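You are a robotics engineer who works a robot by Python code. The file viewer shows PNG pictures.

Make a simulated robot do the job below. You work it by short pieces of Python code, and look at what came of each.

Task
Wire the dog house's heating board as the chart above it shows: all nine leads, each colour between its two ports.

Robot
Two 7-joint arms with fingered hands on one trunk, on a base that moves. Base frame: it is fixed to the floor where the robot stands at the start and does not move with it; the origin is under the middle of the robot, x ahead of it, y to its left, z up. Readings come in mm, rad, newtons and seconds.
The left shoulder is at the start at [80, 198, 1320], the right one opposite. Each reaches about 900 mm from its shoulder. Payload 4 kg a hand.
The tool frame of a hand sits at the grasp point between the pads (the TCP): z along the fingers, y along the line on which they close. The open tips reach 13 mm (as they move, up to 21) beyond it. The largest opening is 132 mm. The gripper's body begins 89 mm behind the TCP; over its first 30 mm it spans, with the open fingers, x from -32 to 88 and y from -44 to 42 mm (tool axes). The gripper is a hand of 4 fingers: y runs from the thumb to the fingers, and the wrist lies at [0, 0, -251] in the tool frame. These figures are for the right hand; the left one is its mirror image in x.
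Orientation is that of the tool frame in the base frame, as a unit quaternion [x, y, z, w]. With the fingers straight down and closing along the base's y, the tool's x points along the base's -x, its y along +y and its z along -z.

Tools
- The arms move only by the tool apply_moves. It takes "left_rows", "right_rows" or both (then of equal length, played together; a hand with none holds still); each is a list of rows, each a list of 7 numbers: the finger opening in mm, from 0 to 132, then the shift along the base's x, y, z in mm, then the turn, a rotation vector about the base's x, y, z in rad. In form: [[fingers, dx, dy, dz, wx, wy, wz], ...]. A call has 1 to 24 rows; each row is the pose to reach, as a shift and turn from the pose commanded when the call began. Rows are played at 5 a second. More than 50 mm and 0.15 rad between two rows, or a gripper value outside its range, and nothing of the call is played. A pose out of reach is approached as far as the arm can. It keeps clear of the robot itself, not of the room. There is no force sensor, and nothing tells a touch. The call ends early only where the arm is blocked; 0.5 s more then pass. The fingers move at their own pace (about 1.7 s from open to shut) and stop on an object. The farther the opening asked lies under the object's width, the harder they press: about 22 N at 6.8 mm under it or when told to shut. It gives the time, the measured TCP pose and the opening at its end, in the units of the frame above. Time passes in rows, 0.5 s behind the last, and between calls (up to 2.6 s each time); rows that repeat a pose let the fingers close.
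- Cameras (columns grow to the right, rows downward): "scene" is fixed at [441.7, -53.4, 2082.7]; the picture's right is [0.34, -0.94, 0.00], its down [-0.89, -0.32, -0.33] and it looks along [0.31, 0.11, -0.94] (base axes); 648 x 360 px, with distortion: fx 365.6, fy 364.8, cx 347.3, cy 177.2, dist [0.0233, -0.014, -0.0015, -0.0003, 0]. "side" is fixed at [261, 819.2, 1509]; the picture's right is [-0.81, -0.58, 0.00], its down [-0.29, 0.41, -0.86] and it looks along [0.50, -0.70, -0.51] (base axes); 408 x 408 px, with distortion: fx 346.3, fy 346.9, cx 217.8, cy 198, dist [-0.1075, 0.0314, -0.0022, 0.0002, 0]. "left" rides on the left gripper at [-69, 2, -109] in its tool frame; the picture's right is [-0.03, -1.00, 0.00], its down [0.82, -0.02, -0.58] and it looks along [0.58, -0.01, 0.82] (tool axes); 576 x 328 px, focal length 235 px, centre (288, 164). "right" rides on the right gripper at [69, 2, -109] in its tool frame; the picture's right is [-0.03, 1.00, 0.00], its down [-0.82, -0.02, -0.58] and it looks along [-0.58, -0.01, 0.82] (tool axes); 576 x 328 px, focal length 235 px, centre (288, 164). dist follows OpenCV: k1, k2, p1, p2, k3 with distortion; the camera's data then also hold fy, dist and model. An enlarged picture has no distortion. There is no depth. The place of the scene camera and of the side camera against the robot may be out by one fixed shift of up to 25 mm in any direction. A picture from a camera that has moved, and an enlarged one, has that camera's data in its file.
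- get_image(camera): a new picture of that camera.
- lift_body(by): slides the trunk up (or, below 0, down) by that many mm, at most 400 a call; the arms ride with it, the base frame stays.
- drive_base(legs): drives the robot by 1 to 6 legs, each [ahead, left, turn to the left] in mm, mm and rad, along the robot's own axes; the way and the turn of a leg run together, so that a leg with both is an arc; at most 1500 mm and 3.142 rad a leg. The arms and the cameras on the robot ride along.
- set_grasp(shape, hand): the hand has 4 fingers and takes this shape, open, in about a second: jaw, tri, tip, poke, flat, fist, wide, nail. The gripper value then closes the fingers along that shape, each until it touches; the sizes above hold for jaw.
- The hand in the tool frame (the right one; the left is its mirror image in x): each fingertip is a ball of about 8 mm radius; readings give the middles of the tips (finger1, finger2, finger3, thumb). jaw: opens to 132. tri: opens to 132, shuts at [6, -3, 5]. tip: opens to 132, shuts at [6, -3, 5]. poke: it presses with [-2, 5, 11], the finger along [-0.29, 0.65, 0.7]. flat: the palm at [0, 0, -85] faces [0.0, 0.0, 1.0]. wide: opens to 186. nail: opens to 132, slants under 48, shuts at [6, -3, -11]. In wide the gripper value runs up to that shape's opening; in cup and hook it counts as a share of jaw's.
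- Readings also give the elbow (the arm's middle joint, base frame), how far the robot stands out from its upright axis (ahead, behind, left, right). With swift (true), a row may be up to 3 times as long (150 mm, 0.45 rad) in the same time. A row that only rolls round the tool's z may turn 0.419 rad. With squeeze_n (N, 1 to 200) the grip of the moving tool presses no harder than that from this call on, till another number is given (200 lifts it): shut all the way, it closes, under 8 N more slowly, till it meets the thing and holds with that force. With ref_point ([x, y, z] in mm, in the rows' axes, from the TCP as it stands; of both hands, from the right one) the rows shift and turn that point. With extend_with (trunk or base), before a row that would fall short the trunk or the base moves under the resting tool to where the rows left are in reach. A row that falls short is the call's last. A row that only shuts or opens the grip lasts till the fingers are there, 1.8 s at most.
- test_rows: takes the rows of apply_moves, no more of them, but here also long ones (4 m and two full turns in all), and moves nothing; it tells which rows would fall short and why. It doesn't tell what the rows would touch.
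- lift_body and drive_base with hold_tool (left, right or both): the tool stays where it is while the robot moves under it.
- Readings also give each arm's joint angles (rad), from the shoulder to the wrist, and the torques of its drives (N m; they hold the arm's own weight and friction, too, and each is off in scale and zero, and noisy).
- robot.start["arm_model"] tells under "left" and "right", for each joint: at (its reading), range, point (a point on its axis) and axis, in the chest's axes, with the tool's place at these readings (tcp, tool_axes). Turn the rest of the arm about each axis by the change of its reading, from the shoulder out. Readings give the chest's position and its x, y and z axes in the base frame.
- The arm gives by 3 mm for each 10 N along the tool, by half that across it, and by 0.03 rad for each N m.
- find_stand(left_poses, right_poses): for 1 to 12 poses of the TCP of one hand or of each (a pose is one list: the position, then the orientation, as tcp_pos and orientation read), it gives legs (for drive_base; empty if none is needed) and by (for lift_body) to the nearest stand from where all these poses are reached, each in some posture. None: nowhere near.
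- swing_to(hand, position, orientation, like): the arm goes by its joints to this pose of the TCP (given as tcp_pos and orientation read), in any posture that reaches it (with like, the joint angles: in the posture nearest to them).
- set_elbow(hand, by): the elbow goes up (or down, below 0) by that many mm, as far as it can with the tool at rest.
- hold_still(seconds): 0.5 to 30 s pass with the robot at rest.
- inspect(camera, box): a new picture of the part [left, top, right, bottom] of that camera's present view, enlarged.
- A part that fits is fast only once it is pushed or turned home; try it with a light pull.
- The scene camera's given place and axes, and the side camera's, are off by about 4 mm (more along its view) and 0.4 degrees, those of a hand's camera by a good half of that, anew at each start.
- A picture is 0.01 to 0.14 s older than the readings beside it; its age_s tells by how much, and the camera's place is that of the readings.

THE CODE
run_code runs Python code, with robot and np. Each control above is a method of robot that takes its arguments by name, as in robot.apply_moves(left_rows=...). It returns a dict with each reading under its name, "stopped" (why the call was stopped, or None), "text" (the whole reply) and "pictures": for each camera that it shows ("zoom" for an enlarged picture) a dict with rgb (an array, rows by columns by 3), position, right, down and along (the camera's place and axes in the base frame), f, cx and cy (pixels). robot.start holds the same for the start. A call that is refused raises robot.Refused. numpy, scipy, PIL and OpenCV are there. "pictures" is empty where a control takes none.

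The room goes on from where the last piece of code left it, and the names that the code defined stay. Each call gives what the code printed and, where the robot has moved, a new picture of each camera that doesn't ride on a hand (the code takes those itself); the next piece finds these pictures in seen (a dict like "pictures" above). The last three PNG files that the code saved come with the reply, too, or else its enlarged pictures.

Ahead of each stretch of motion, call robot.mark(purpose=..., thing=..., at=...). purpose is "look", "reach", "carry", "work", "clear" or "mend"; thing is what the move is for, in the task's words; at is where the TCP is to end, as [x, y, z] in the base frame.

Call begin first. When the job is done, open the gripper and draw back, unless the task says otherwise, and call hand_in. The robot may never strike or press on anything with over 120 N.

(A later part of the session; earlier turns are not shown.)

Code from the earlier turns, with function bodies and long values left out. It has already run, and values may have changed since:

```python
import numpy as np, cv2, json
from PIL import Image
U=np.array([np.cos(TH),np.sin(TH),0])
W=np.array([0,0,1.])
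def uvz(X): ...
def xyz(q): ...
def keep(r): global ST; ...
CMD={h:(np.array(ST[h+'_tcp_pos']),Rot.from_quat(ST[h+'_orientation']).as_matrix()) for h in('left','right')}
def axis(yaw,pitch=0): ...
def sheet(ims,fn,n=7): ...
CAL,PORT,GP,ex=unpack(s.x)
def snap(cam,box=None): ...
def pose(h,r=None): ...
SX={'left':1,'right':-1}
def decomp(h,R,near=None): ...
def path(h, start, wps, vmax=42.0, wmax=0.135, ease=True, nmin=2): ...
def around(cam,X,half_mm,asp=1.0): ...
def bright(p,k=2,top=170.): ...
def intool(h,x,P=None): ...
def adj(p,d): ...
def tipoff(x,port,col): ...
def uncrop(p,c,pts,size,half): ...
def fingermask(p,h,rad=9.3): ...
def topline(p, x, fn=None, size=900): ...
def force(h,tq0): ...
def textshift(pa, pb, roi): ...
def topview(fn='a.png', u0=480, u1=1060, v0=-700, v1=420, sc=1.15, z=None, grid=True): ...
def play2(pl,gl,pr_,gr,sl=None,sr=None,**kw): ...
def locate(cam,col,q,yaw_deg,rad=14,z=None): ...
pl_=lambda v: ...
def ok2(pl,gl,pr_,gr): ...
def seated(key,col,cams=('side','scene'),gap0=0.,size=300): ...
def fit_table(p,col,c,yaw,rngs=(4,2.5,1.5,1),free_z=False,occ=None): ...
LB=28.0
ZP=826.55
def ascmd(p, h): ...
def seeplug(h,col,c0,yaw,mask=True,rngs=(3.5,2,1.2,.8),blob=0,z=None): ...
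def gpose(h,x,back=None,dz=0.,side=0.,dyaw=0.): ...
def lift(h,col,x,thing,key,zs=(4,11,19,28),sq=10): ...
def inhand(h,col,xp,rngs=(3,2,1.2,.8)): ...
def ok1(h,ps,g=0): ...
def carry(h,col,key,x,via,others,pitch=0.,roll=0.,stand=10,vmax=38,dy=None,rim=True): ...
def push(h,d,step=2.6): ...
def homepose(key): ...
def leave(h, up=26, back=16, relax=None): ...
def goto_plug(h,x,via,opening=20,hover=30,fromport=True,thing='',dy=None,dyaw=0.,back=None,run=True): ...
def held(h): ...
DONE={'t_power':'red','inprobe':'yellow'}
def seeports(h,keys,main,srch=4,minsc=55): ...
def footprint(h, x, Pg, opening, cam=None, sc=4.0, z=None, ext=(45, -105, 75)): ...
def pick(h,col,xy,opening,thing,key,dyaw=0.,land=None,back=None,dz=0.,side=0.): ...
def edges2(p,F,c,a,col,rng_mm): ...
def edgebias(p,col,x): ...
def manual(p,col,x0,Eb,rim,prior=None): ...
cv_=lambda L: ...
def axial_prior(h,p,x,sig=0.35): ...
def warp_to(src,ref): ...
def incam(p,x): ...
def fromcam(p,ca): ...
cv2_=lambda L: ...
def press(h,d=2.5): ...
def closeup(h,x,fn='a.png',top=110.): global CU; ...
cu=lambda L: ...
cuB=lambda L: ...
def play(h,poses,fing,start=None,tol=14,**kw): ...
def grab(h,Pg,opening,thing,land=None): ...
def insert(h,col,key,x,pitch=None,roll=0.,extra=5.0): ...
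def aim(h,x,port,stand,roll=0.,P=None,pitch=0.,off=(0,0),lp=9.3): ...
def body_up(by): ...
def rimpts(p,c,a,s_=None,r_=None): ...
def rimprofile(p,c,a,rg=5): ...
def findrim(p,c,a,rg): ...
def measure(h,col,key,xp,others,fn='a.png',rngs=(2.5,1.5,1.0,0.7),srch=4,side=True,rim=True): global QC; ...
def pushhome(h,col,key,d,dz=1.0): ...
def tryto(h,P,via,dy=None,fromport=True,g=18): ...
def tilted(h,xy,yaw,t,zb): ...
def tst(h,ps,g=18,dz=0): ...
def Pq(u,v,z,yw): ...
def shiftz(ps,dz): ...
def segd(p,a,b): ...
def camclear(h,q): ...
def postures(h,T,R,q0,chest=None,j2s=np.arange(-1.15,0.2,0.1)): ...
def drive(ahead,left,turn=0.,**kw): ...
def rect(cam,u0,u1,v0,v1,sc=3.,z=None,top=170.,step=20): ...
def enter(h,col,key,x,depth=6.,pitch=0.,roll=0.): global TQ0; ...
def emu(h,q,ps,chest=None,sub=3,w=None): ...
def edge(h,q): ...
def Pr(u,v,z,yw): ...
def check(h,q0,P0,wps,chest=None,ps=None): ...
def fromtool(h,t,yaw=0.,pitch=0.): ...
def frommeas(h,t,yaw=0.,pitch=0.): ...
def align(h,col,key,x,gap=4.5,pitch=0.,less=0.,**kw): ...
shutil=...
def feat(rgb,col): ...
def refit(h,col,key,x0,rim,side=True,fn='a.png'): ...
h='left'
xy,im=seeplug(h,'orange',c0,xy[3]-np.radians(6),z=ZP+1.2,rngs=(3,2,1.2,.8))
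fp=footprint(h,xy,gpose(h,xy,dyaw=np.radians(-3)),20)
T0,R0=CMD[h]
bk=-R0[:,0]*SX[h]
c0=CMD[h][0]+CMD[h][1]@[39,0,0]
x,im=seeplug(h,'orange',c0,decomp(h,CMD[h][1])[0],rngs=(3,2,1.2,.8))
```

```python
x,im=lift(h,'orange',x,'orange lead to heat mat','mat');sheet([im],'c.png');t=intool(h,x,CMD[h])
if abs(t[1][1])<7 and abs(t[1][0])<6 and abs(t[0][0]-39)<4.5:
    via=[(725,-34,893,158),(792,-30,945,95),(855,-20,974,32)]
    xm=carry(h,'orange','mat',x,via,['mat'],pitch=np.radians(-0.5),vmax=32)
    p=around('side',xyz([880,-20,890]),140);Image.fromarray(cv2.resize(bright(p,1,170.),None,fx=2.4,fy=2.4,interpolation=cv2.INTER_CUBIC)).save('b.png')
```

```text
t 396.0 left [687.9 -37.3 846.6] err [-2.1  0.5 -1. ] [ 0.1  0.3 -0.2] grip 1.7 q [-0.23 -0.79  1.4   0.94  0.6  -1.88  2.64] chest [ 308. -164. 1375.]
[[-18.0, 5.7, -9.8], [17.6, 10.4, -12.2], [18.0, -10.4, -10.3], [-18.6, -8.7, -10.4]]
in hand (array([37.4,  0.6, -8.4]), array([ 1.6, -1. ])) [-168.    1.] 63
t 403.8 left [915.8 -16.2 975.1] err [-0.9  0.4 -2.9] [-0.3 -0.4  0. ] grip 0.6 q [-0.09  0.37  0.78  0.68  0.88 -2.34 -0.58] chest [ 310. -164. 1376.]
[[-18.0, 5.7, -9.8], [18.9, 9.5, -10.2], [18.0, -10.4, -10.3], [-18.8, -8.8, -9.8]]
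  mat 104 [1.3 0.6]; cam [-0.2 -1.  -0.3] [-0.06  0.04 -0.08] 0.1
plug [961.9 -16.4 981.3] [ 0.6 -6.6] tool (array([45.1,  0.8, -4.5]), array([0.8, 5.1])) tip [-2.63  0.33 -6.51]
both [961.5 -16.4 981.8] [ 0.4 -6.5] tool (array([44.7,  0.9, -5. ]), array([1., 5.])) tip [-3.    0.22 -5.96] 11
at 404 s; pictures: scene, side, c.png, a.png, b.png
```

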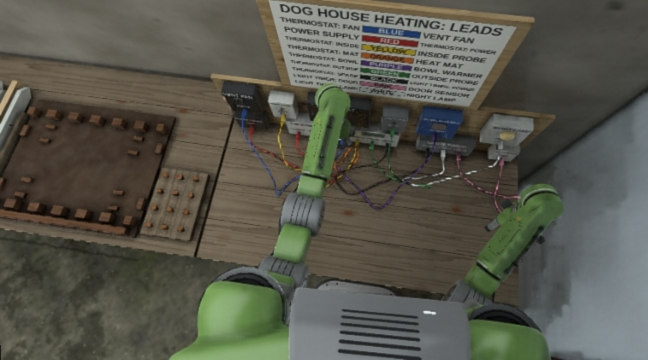

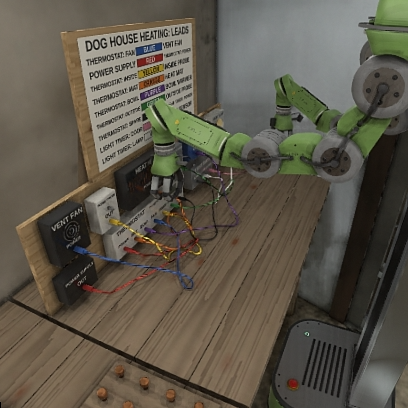

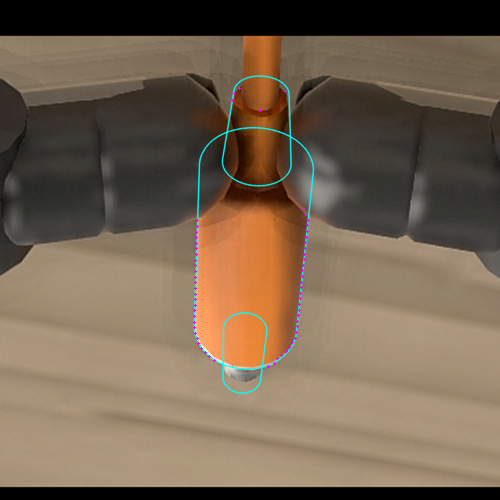

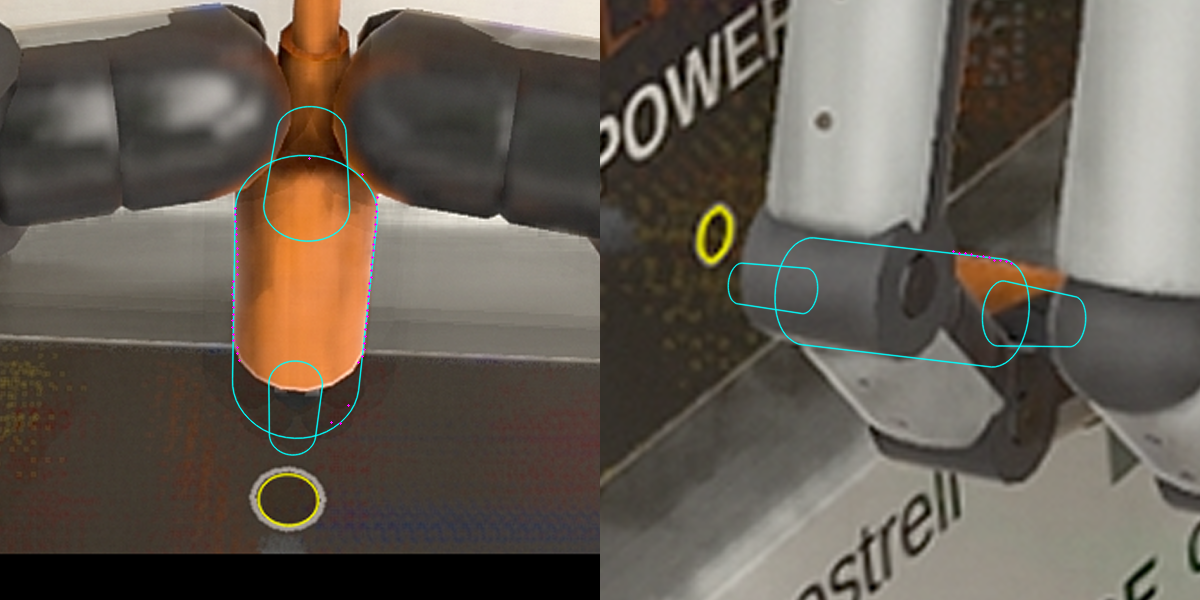

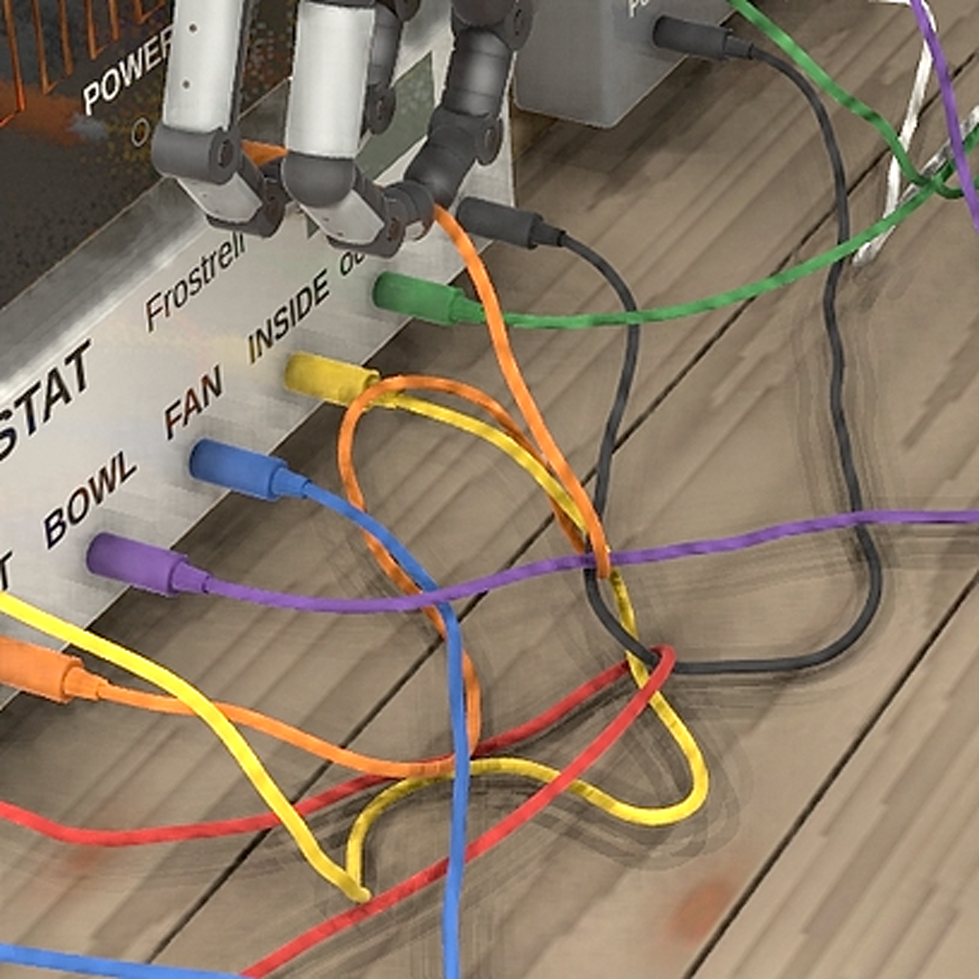

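```python
_feat1=feat
def feat(rgb,col):
    if col!='orange':return _feat1(rgb,col)
    a=cv2.GaussianBlur(rgb.astype(np.float32),(0,0),0.8);return (a[...,0]-a[...,2])/(a.sum(2)+150)
x0=xm.copy();x0[:3]+=-U*8.5+W*0.8;x0[4]=np.radians(0)
xm2,qc,dcam=measure(h,'orange','mat',x0,['mat'],rngs=(2.5,1.5,1,.7))
```

```text
mat 99 [1.3 0.6]; cam [-0.2 -1.  -0.3] [-0.06  0.04 -0.08] 0.1
plug [953.2 -16.4 981.3] [0.3 2.9] tool (array([36.4,  0.7, -4.3]), array([ 1. , -4.4])) tip [-11.17   0.17  -2.64]
both [951.5 -16.5 982.9] [0.6 1.5] tool (array([34.6,  0.8, -5.8]), array([ 0.7, -3. ])) tip [-12.85   0.18  -1.63] 9
at 404 s; pictures: a.png
```

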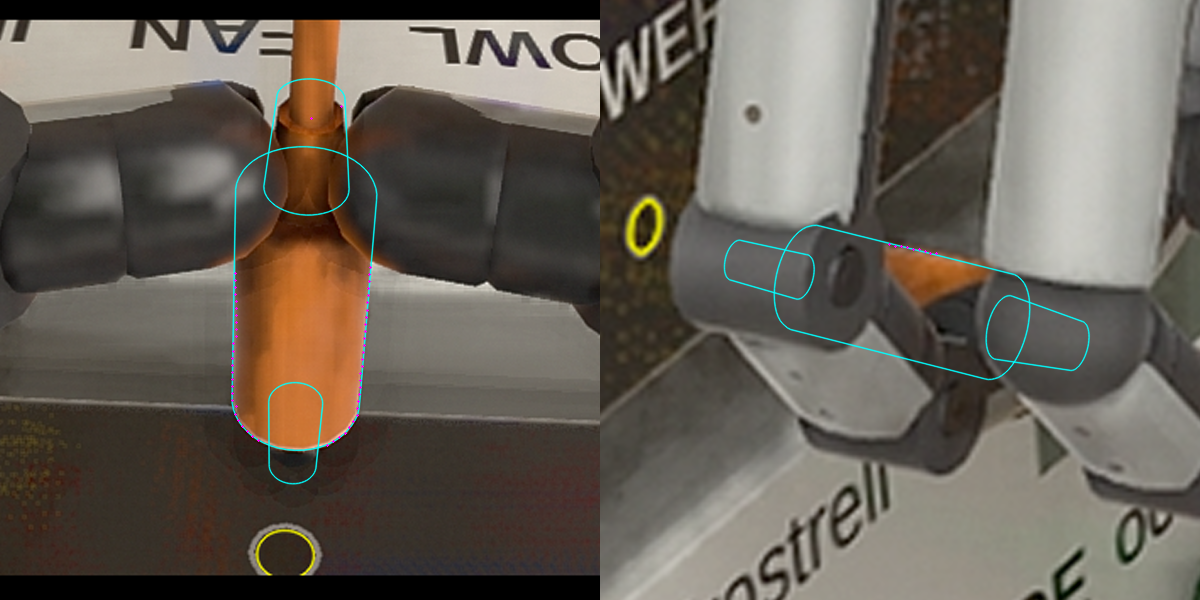

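```python
ss,v,d,Q=rimprofile(QC,xm2[:3],axis(xm2[3],xm2[4]),4)
pk=[(round(float(ss[j]),1),round(d[j]*1000),Q[j,2].round(1).tolist()) for j in range(1,len(d)-1) if d[j]>=d[j-1] and d[j]>=d[j+1] and d[j]>0.3*d.max()];print(pk)
cx_,cy_=np.round(Q[len(ss)//2,2]).astype(int);x0_,y0_=cx_-50,max(0,cy_-45)
im=cv2.resize(bright(QC,1,170.)[y0_:y0_+110,x0_:x0_+100],None,fx=7,fy=7,interpolation=cv2.INTER_CUBIC)
for s_,_,q in pk:
    q=(np.array(q)-[x0_,y0_]+.5)*7;cv2.drawMarker(im,(int(q[0]),int(q[1])),(0,255,0),cv2.MARKER_CROSS,7);cv2.putText(im,str(s_),(int(q[0])+150,int(q[1])+4),0,0.45,(0,255,255),1)
Image.fromarray(im).save('b.png');print(x0_,y0_)
```

```text
[(13.0, 3, [300.5, 40.7]), (11.7, 5, [300.1, 48.0]), (10.5, 8, [299.8, 54.7]), (10.0, 7, [299.7, 57.5]), (8.2, 7, [299.2, 67.7]), (6.9, 4, [298.8, 74.7]), (6.2, 6, [298.6, 78.5])]
250 13
at 404 s; pictures: b.png
```

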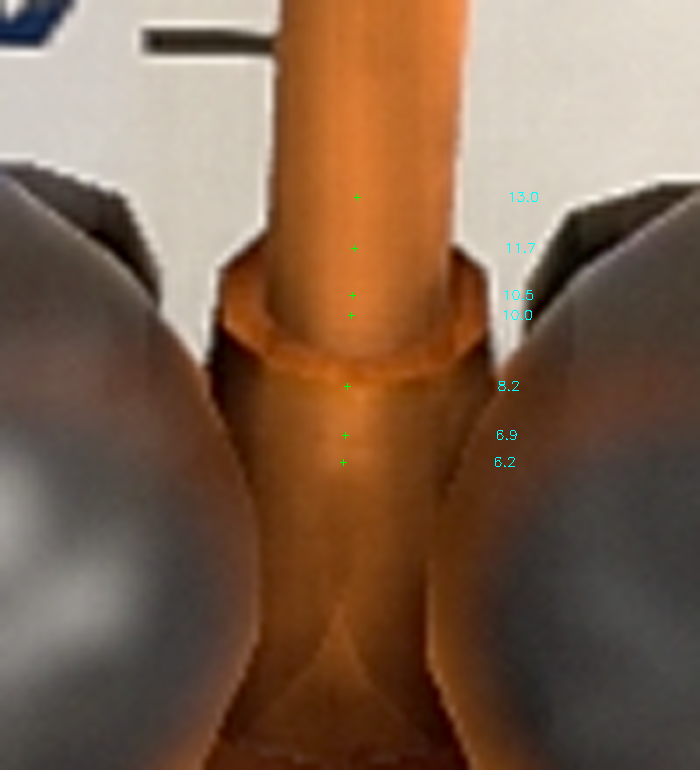

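```python
xm3=refit(h,'orange','mat',xm2,(299.2,67.3),fn='c.png')
_findrim=findrim
def findrim(p,c,a,rg):return _findrim(p,c,a,0.4)      # the rim is known to a fraction of a mm now
def measure_tight(h,col,key,xp):
    dcam,HO=seeports(h,[key],key);q=around(h,xp[:3]-U*1,27);qc=adj(q,dcam);qc['mask']=fingermask(q,h)
    # the plug has not moved in the hand: carry its pose over in the camera's frame
    A=lambda p_:np.stack([p_['right'],p_['down'],p_['along']],1)
    return qc
t0=tipoff(xm3,PORT['mat'],'orange');it=intool(h,xm3,CMD[h]);print(t0,it)
pit=np.radians(np.clip(0.5-it[1][1],0,2.5))
xm4=align(h,'orange','mat',xm3,pitch=pit,rngs=(2,1.2,.8,.6))
```

```text
plug [ 0.5 -0.5] (array([36.7,  0.7, -4.7]), array([ 0.9, -1. ])) [-10.84   0.22  -3.68]
both [ 0.7 -1.4] (array([35.4,  0.8, -5.8]), array([ 0.7, -0.1])) [-12.14   0.22  -2.84] 9
[-12.14   0.22  -2.84] (array([35.4,  0.8, -5.8]), array([ 0.7, -0.1]))
t 404.6 left [923.4 -14.2 975.2] err [-1.2  1.6 -3.6] [ 0.1 -0.2 -0. ] grip 0.5 q [-0.09  0.37  0.76  0.7   0.84 -2.31 -0.63] chest [ 310. -164. 1376.]
  mat 77 [2.3 0.4]; cam [-0.1 -1.7 -0.2] [-0.11  0.02 -0.15] 0.1
plug [960.3 -15.7 983. ] [-1.4  8.2] tool (array([35.8,  0.2, -3.9]), array([ 1.8, -7.7])) tip [-4.27  0.17  1.21]
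both [958.7 -15.8 984.5] [-0.8  6.7] tool (array([34.2,  0.3, -5.4]), array([ 1.2, -6.3])) tip [-5.82  0.29  2.05] 9
at 405 s; pictures: scene, side, c.png, b.png
```

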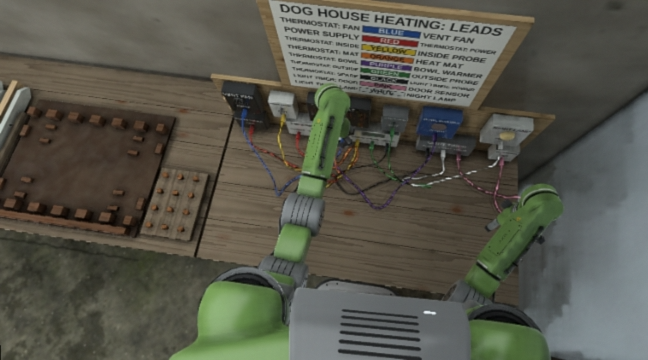

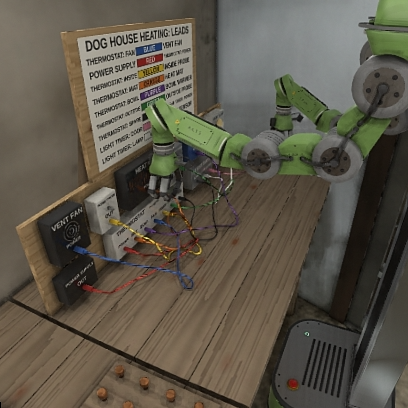

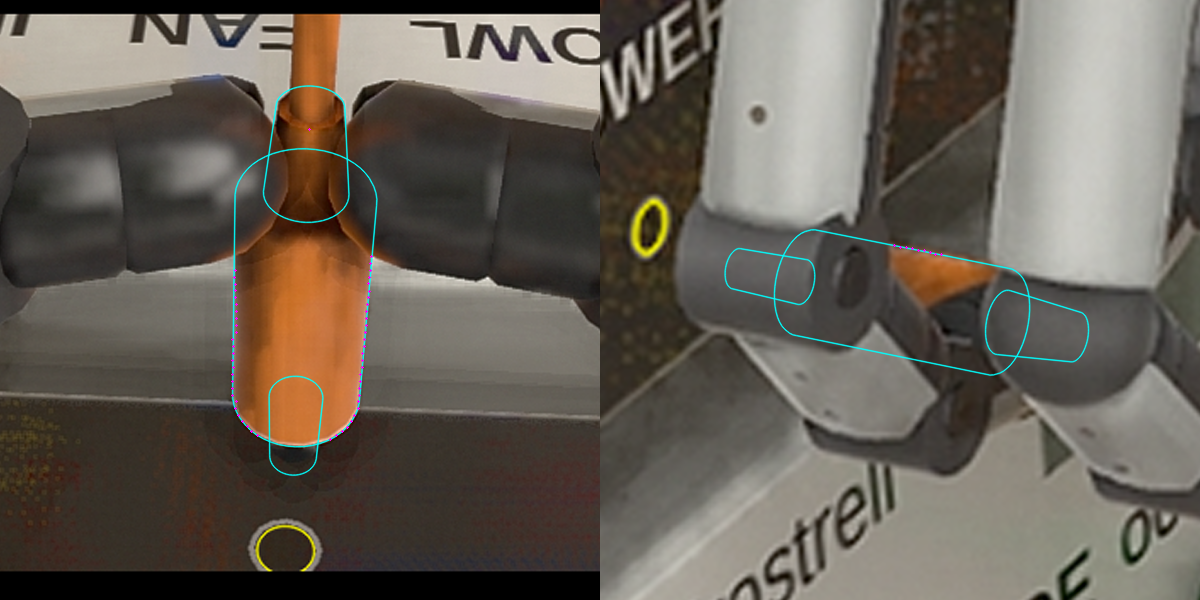

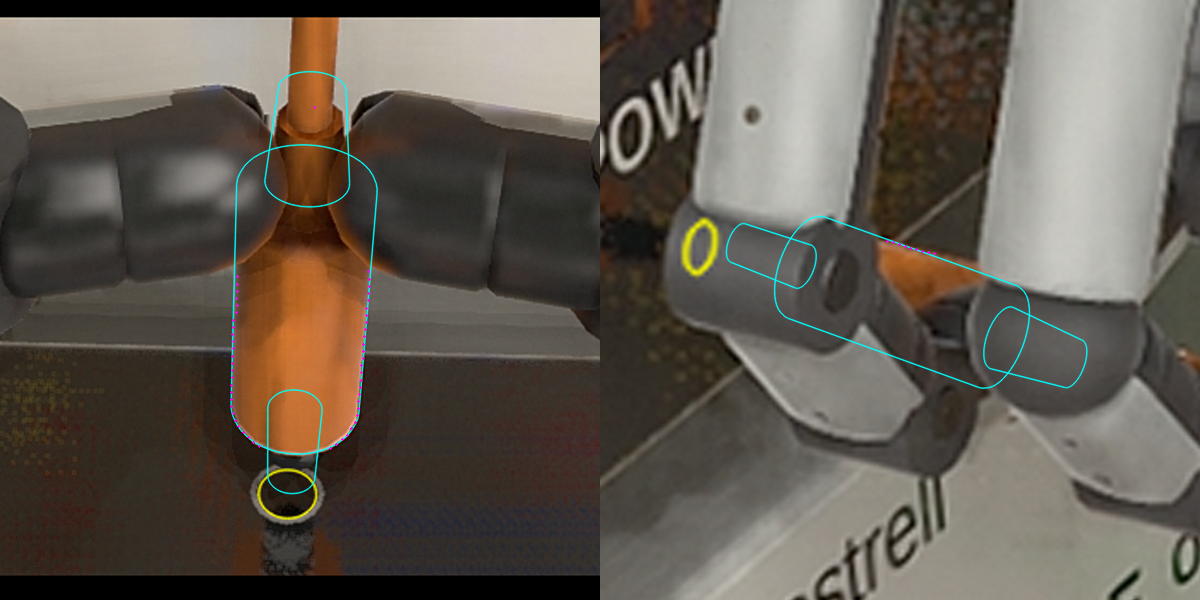

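```python
findrim=_findrim
xp_=xm4.copy();xp_[4]=np.radians(0.4);xp_[:3]+=U*1.2
ss,v,d,Q=rimprofile(QC,xp_[:3],axis(xp_[3],xp_[4]),4)
pk=[(round(float(ss[j]),1),round(d[j]*1000),Q[j,2].round(1).tolist()) for j in range(1,len(d)-1) if d[j]>=d[j-1] and d[j]>=d[j+1] and d[j]>0.3*d.max()];print(pk)
cx_,cy_=np.round(Q[len(ss)//2,2]).astype(int);x0_,y0_=cx_-50,max(0,cy_-45)
im=cv2.resize(bright(QC,1,170.)[y0_:y0_+110,x0_:x0_+100],None,fx=7,fy=7,interpolation=cv2.INTER_CUBIC)
for s_,_,q in pk:
    q=(np.array(q)-[x0_,y0_]+.5)*7;cv2.drawMarker(im,(int(q[0]),int(q[1])),(0,255,0),cv2.MARKER_CROSS,7);cv2.putText(im,str(s_),(int(q[0])+150,int(q[1])+4),0,0.45,(0,255,255),1)
Image.fromarray(im).save('b.png');print(x0_,y0_)
```

```text
[(13.4, 13, [306.9, 52.5]), (11.5, 10, [306.3, 63.0]), (10.7, 18, [306.0, 67.2]), (8.7, 6, [305.4, 77.7])]
256 26
at 405 s; pictures: b.png
```

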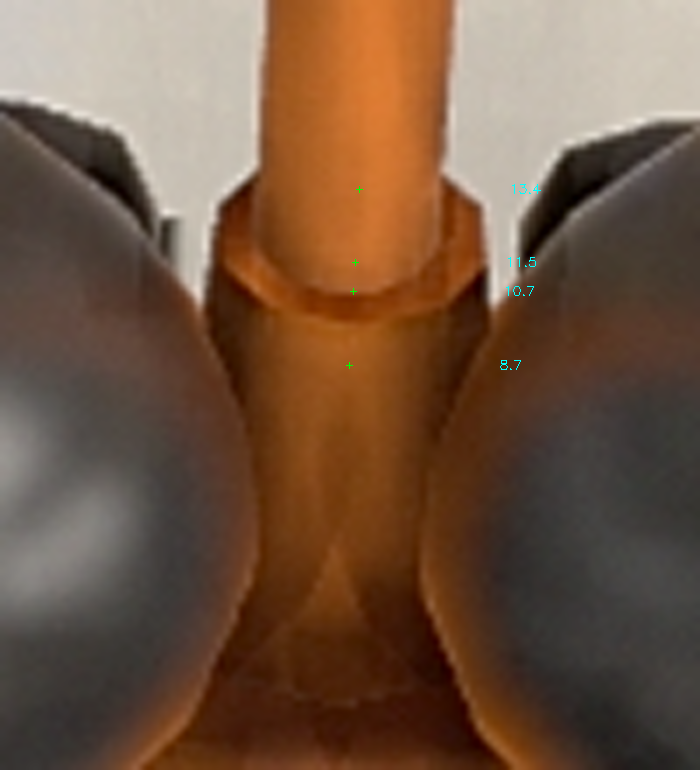

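```python
xm5=refit(h,'orange','mat',xp_,(256+349/7-.5,26+322/7-.5),fn='c.png')
t=tipoff(xm5,PORT['mat'],'orange')
if np.abs(t[1:]).max()<1.5 and abs(xm5[4])<0.05:print(insert(h,'orange','mat',xm5,pitch=np.radians(0.3),extra=5.5))
```

```text
plug [-0.8  1. ] (array([36.2,  0.3, -4.9]), array([ 1.2, -0.5])) [-3.69  0.32 -0.79]
both [-0.6  0.5] (array([35.4,  0.3, -5.5]), array([ 1. , -0.1])) [-4.41  0.35 -0.34] 10
t 405.8 left [929.2 -15.5 975.6] err [-2.7  1.  -3.8] [ 0.1  0.1 -0.4] grip 0.5 q [-0.09  0.43  0.73  0.67  0.84 -2.29 -0.64] chest [ 309. -165. 1375.]
[[-18.0, 5.7, -9.8], [18.9, 9.5, -10.2], [18.0, -10.4, -10.3], [-18.8, -8.8, -9.8]] force [ 2.  -0.   0.9]
t 407.2 left [939.6 -15.8 976.9] err [-4.1  0.7 -3.7] [ 0.1  0.3 -0.4] grip 0.1 q [-0.09  0.49  0.67  0.63  0.81 -2.26 -0.66] chest [ 307. -164. 1375.]
force [12.1 -0.4  1.7]
True
at 407 s; pictures: scene, side, c.png, a.png
```

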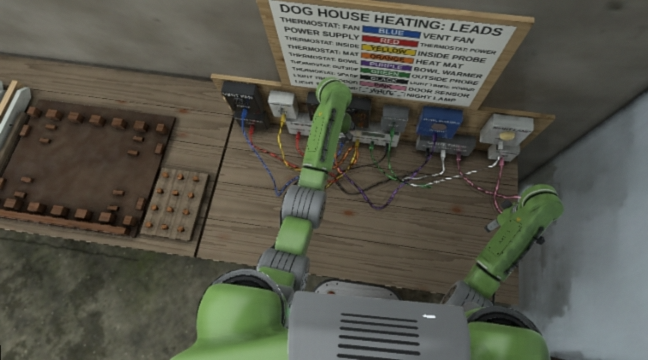

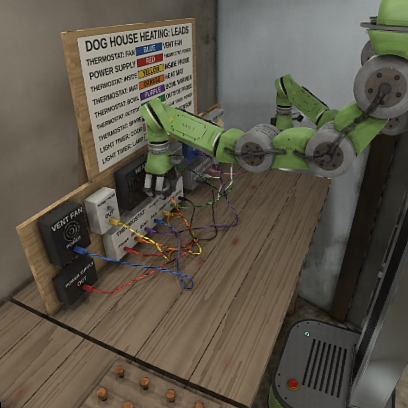

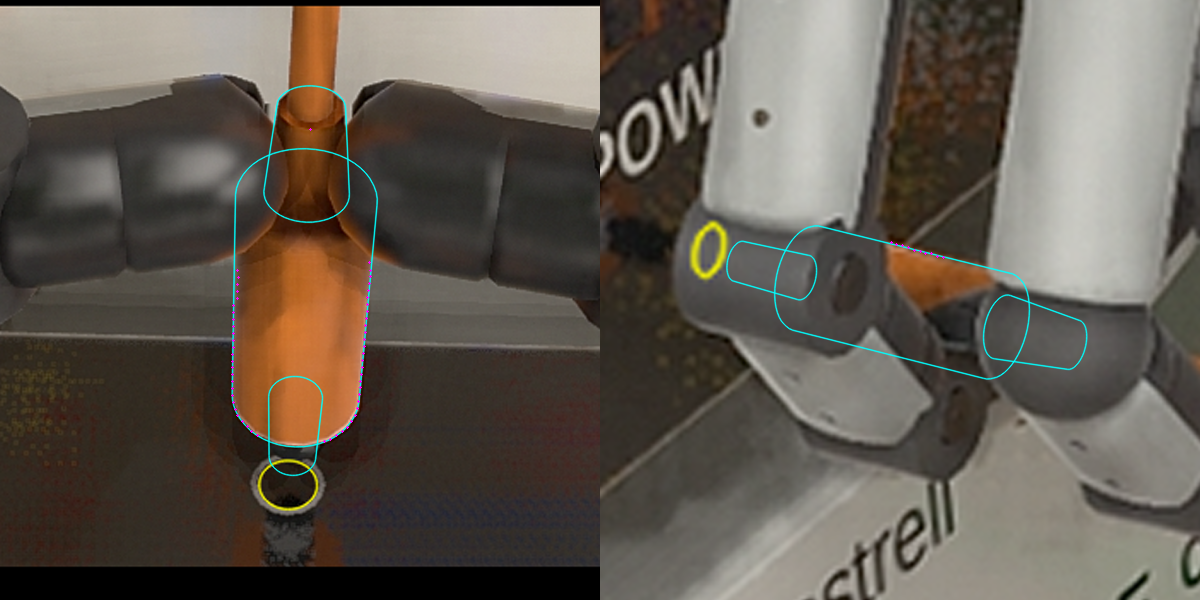

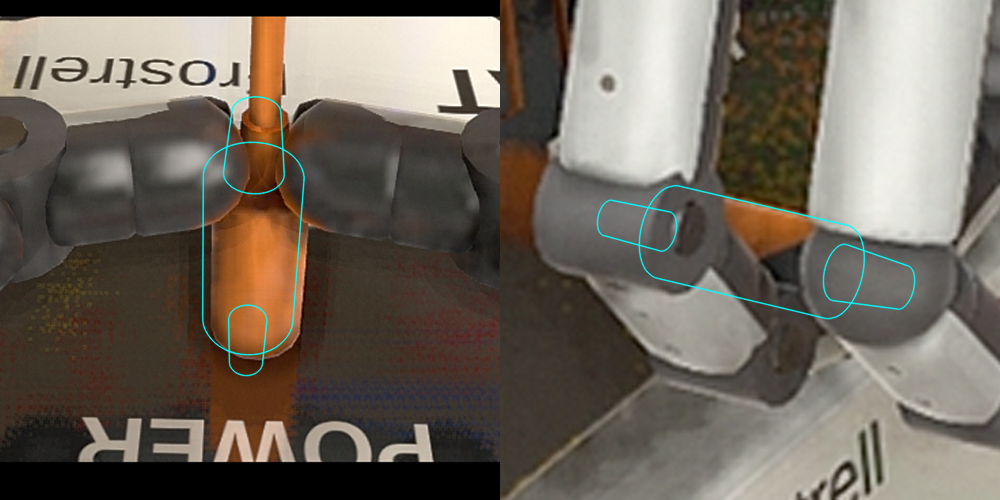

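```python
ims=seated('mat','orange')
p=snap(h);im=cv2.resize(p['rgb'],(527,300))
S_=np.concatenate(ims+[im],1);Image.fromarray(S_).save('a.png')
print(uvz(CMD[h][0]),uvz(pose(h)[0]),uvz(PORT['mat']),LB)
print({k:uvz(v).round(0).tolist() for k,v in PORT.items()})
pre,w0=leave(h,up=16,back=32)
for wps in ([w0,Pq(800,60,1030,-5),Pq(660,230,1040,-10)],[w0,Pq(810,20,1020,-10),Pq(700,100,1040,-20)],[w0,Pq(800,80,1030,-5),Pq(620,380,1000,-10)]):
    ps=pre+path(h,pre[-1],wps)
    print(len(ps),check(h,ST['left_joint angles'],CMD[h],wps)[1]);print(tst(h,ps))
topview('b.png');
```

```text
mat orange [('side', np.float64(-6.7), [-0.1, -0.4], 21), ('scene', np.float64(-1.6), [-3.3, 0.3], 53)]
[943.73820286 -16.57179641 980.56024812] [939.59992759 -15.82611998 976.9       ] [987.66637178 -16.46779751 985.14011991] 28.0
{'fan': [989.0, 301.0, 985.0], 'psu': [989.0, 309.0, 865.0], 'inprobe': [989.0, 169.0, 985.0], 't_power': [988.0, 134.0, 865.0], 't_mat': [988.0, 80.0, 865.0], 't_bowl': [988.0, 26.0, 865.0], 't_fan': [988.0, -28.0, 865.0], 't_inside': [987.0, -82.0, 865.0], 't_outside': [987.0, -136.0, 865.0], 't_spare': [987.0, -190.0, 865.0], 'mat': [988.0, -16.0, 985.0], 'outprobe': [987.0, -196.0, 985.0], 'bowl': [986.0, -336.0, 985.0], 'l_power': [986.0, -336.0, 865.0], 'l_lamp': [986.0, -391.0, 865.0], 'l_door': [986.0, -446.0, 865.0], 'lamp': [985.0, -546.0, 985.0], 'door': [985.0, -596.0, 865.0]}
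13 err 0 edge 53 cam 97 margins [1.24 0.46 0.   0.6  1.56 0.   1.93] end [ 0.62 -0.69  1.65  1.1   1.3  -2.86 -1.07]
every row is in reach /13
10 err 2 edge 105 cam 97 margins [1.66 0.37 0.   0.6  1.56 0.   2.17] end [ 0.21 -0.78  1.66  1.19  1.3  -2.86 -0.83]
left hand would fall short: row 9, 10 (row 9: the arm would meet the robot's body; short by 16.0 mm and 0.017 rad; the last pose is in reach with the trunk moved by 50.0 mm) /10
16 err 0 edge 67 cam 98 margins [0.89 0.65 0.16 0.6  1.57 0.   1.55] end [ 0.98 -0.16  1.11  1.1   1.27 -2.84 -1.45]
every row is in reach /16
at 407 s; pictures: scene, side, a.png, b.png
```

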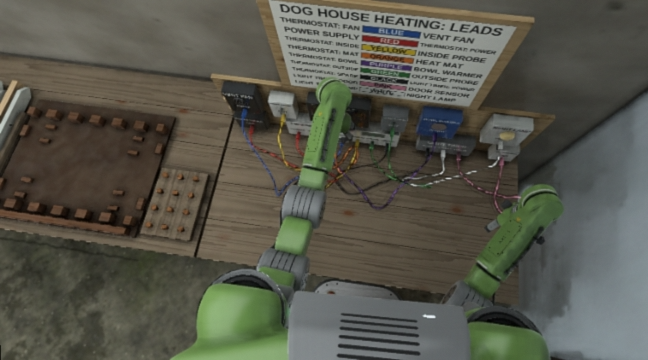

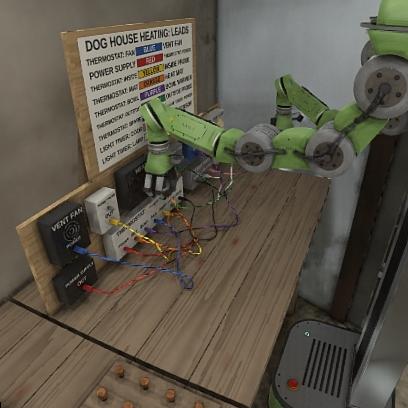

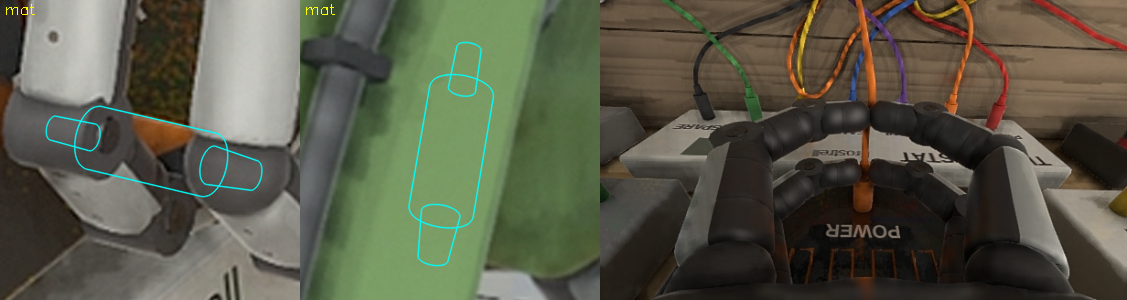

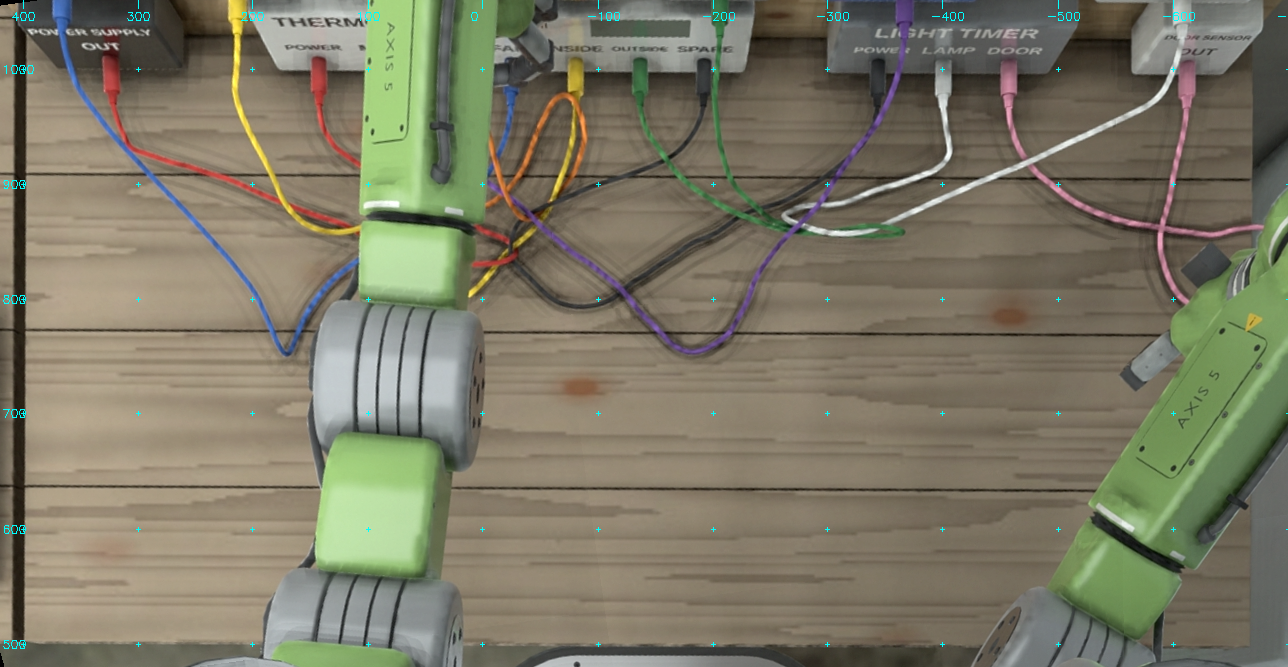

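```python
p=snap(h,[218,195,358,275]);Image.fromarray(bright(p,1,160.)).save('a.png')
for wps in ([w0,Pq(830,70,1015,-10),Pq(660,330,985,-15)],[w0,Pq(830,90,1015,-10),Pq(680,400,985,-10)],[w0,Pq(830,70,1015,-15),Pq(700,300,1000,-25)],[w0,Pq(830,60,1015,-15),Pq(740,250,1010,-25)],[w0,Pq(830,90,1015,0),Pq(700,400,990,0)],[w0,Pq(850,70,1020,0),Pq(740,400,1010,10)]):
    ps=pre+path(h,pre[-1],wps)
    print(uvz(wps[-1][0]).round(),len(ps),check(h,ST['left_joint angles'],CMD[h],wps)[1]);print(tst(h,ps))
```

```text
[660. 330. 985.] 15 err 0 edge 84 cam 102 margins [1.04 0.81 0.34 0.6  1.57 0.   1.63] end [ 0.83 -0.19  1.03  1.22  1.29 -2.85 -1.37]
every row is in reach /15
[680. 400. 985.] 16 err 0 edge 101 cam 102 margins [0.97 0.94 0.4  0.6  1.62 0.05 1.52] end [ 0.9   0.14  0.78  1.09  1.16 -2.72 -1.48]
every row is in reach /16
[ 700.  300. 1000.] 14 err 0 edge 92 cam 103 margins [1.16 0.86 0.37 0.6  1.57 0.   1.59] end [ 0.71 -0.19  1.12  1.12  1.3  -2.86 -1.42]
every row is in reach /14
[ 740.  250. 1010.] 12 err 0 edge 101 cam 102 margins [1.32 0.89 0.38 0.6  1.57 0.   1.74] end [ 0.55 -0.19  1.19  1.06  1.3  -2.86 -1.26]
every row is in reach /12
[700. 400. 990.] 16 err 0 edge 104 cam 101 margins [1.   0.95 0.38 0.6  1.66 0.1  1.68] end [ 0.86  0.18  0.81  1.01  1.11 -2.66 -1.32]
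every row is in reach /16
[ 740.  400. 1010.] 15 err 0 edge 114 cam 101 margins [1.06 1.05 0.41 0.6  1.68 0.13 1.88] end [ 0.8   0.29  0.82  0.86  1.07 -2.61 -1.12]
every row is in reach /15
at 407 s; pictures: scene, side, a.png
```

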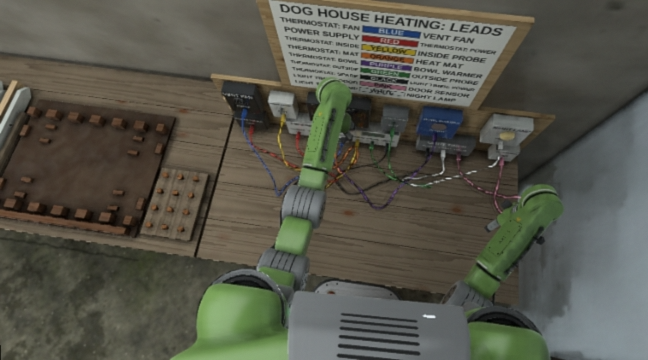

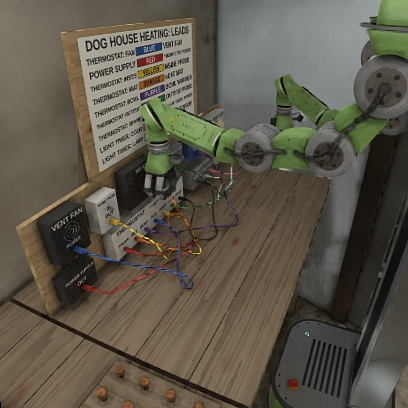

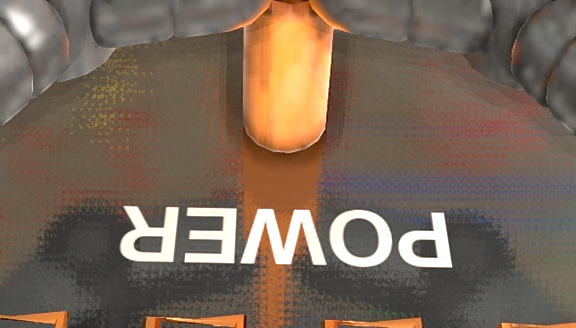

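```python
print(camclear(h,np.array(ST['left_joint angles'])))
for wps in ([w0,Pq(830,90,1015,-10),Pq(680,400,985,-10)],[w0,Pq(840,90,1000,-20),Pq(690,380,985,-20)],[w0,Pq(860,60,1000,-15),Pq(700,380,990,-15)]):
    ps=pre+path(h,pre[-1],wps)
    o=emu(h,ST['left_joint angles'],ps,None)
    print([(uvz(p_[0]).round().tolist(),round(camclear(h,q)[0])) for p_,(q,e) in zip(ps,o)])
    print(tst(h,ps))
```

```text
(np.float64(123.55169619988338), np.float64(13.08303295011363), array([ 561.0137465 ,  146.53846171, -288.7426848 ]), array([ 333.80398208,  174.70264928, -215.42227015]), array([ 629.83483967,  148.8355951 , -146.26502626]))
[([940.0, -17.0, 981.0], 124), ([940.0, -17.0, 981.0], 124), ([921.0, -18.0, 991.0], 118), ([887.0, -4.0, 1003.0], 110), ([864.0, 29.0, 1010.0], 105), ([845.0, 63.0, 1014.0], 103), ([825.0, 98.0, 1015.0], 102), ([805.0, 132.0, 1015.0], 103), ([785.0, 167.0, 1014.0], 104), ([767.0, 202.0, 1012.0], 107), ([749.0, 238.0, 1009.0], 110), ([732.0, 274.0, 1005.0], 114), ([716.0, 310.0, 1001.0], 117), ([701.0, 347.0, 995.0], 121), ([686.0, 384.0, 988.0], 126), ([680.0, 400.0, 985.0], 128)]
every row is in reach /16
[([940.0, -17.0, 981.0], 124), ([940.0, -17.0, 981.0], 124), ([920.0, -18.0, 992.0], 118), ([886.0, -0.0, 998.0], 110), ([869.0, 30.0, 999.0], 107), ([852.0, 66.0, 1000.0], 108), ([832.0, 103.0, 1000.0], 109), ([812.0, 139.0, 999.0], 110), ([792.0, 176.0, 998.0], 112), ([772.0, 213.0, 997.0], 116), ([753.0, 250.0, 995.0], 119), ([734.0, 288.0, 992.0], 123), ([716.0, 325.0, 990.0], 127), ([698.0, 363.0, 987.0], 131), ([690.0, 380.0, 985.0], 133)]
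every row is in reach /15
[([940.0, -17.0, 981.0], 124), ([940.0, -17.0, 981.0], 124), ([920.0, -19.0, 992.0], 118), ([889.0, -1.0, 999.0], 110), ([875.0, 29.0, 1000.0], 108), ([856.0, 67.0, 1000.0], 107), ([836.0, 103.0, 1000.0], 107), ([816.0, 139.0, 999.0], 108), ([797.0, 176.0, 999.0], 110), ([778.0, 213.0, 998.0], 113), ([760.0, 250.0, 997.0], 116), ([742.0, 288.0, 995.0], 120), ([725.0, 325.0, 993.0], 123), ([708.0, 363.0, 991.0], 127), ([700.0, 380.0, 990.0], 129)]
every row is in reach /15
at 407 s; pictures: scene, side
```

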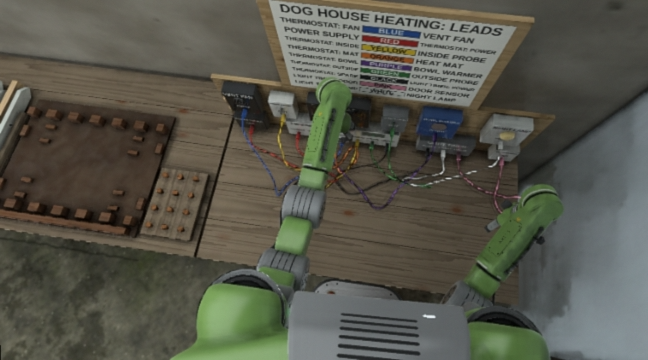

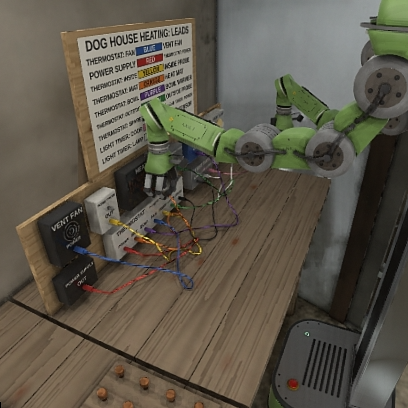

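```python
DONE['mat']='orange'
wps=[w0,Pq(840,90,1001,-20),Pq(700,350,988,-20)]
ps=pre+path(h,pre[-1],wps)
print(tst(h,ps))
fing=[18]*4+list(np.linspace(20,40,len(ps)-4))
robot.mark(purpose='clear',thing='orange lead',at=[float(x) for x in ps[-1][0]])
print(play(h,ps,fing))
```

```text
every row is in reach /15
t 411.3 left [697.9 352.1 986.4] err [-2.1  2.1 -1.6] [-0.  -0.1  0.1] grip 38.0 q [ 0.8  -0.07  1.06  0.99  1.06 -2.59 -1.66] chest [ 309. -163. 1382.]
True
at 411 s; pictures: scene, side
```

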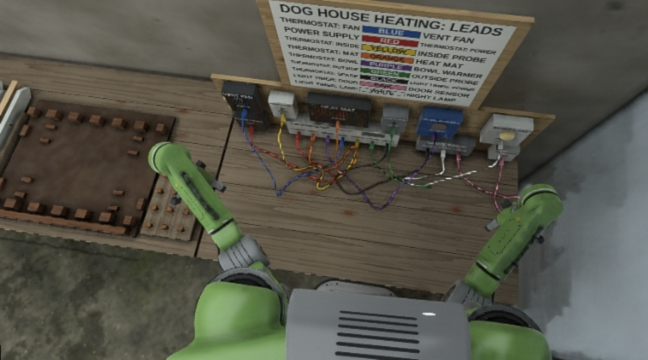

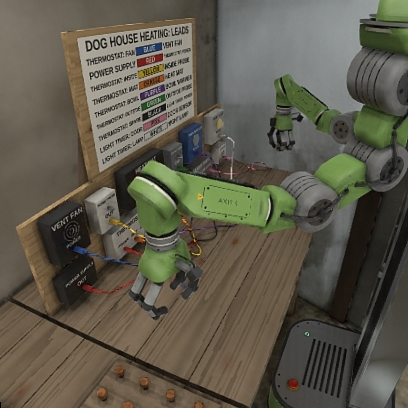

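```python
order=['t_fan','fan','psu','t_power','t_inside','inprobe','t_mat','mat','t_bowl','bowl','t_outside','outprobe','t_spare','l_power','l_door','door','l_lamp','lamp']
ims=[]
for k in order:
    try: ims+=seated(k,DONE[k],cams=('scene',),size=220)
    except Exception as e: print(k,'err',e)
sheet(ims,'a.png',6)
topview('b.png',u0=600,u1=1180)
p=snap('scene',[265,0,535,150]);Image.fromarray(p['rgb']).resize((1296,720),Image.LANCZOS).save('c.png')
```

```text
t_fan blue [('scene', np.float64(-0.2), [-0.5, -1.7], 104)]
fan blue [('scene', np.float64(-0.8), [-0.7, -0.0], 100)]
psu red [('scene', np.float64(-0.3), [2.7, 0.5], 97)]
t_power red [('scene', np.float64(-0.1), [0.7, -1.1], 105)]
t_inside yellow [('scene', np.float64(-0.3), [-0.2, -1.0], 98)]
inprobe yellow [('scene', np.float64(-0.3), [-0.3, -0.6], 105)]
t_mat orange [('scene', np.float64(-0.3), [-0.2, -1.0], 106)]
mat orange [('scene', np.float64(-0.8), [-0.4, 0.4], 99)]
t_bowl purple [('scene', np.float64(-0.4), [0.1, -1.6], 105)]
bowl purple [('scene', np.float64(-0.7), [-1.1, -1.2], 102)]
t_outside green [('scene', np.float64(-0.3), [-0.1, -1.4], 108)]
outprobe green [('scene', np.float64(-0.4), [-0.7, -1.8], 102)]
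t_spare black [('scene', np.float64(-0.4), [-2.4, -0.2], 95)]
l_power black [('scene', np.float64(-1.0), [-1.3, -0.4], 77)]
l_door pink [('scene', np.float64(-0.9), [-0.0, 0.9], 108)]
door pink [('scene', np.float64(-0.7), [-0.5, 0.1], 104)]
l_lamp white [('scene', np.float64(-0.6), [-0.3, 0.2], 95)]
lamp white [('scene', np.float64(-0.6), [-0.6, 0.4], 83)]
at 411 s; pictures: a.png, b.png, c.png
```

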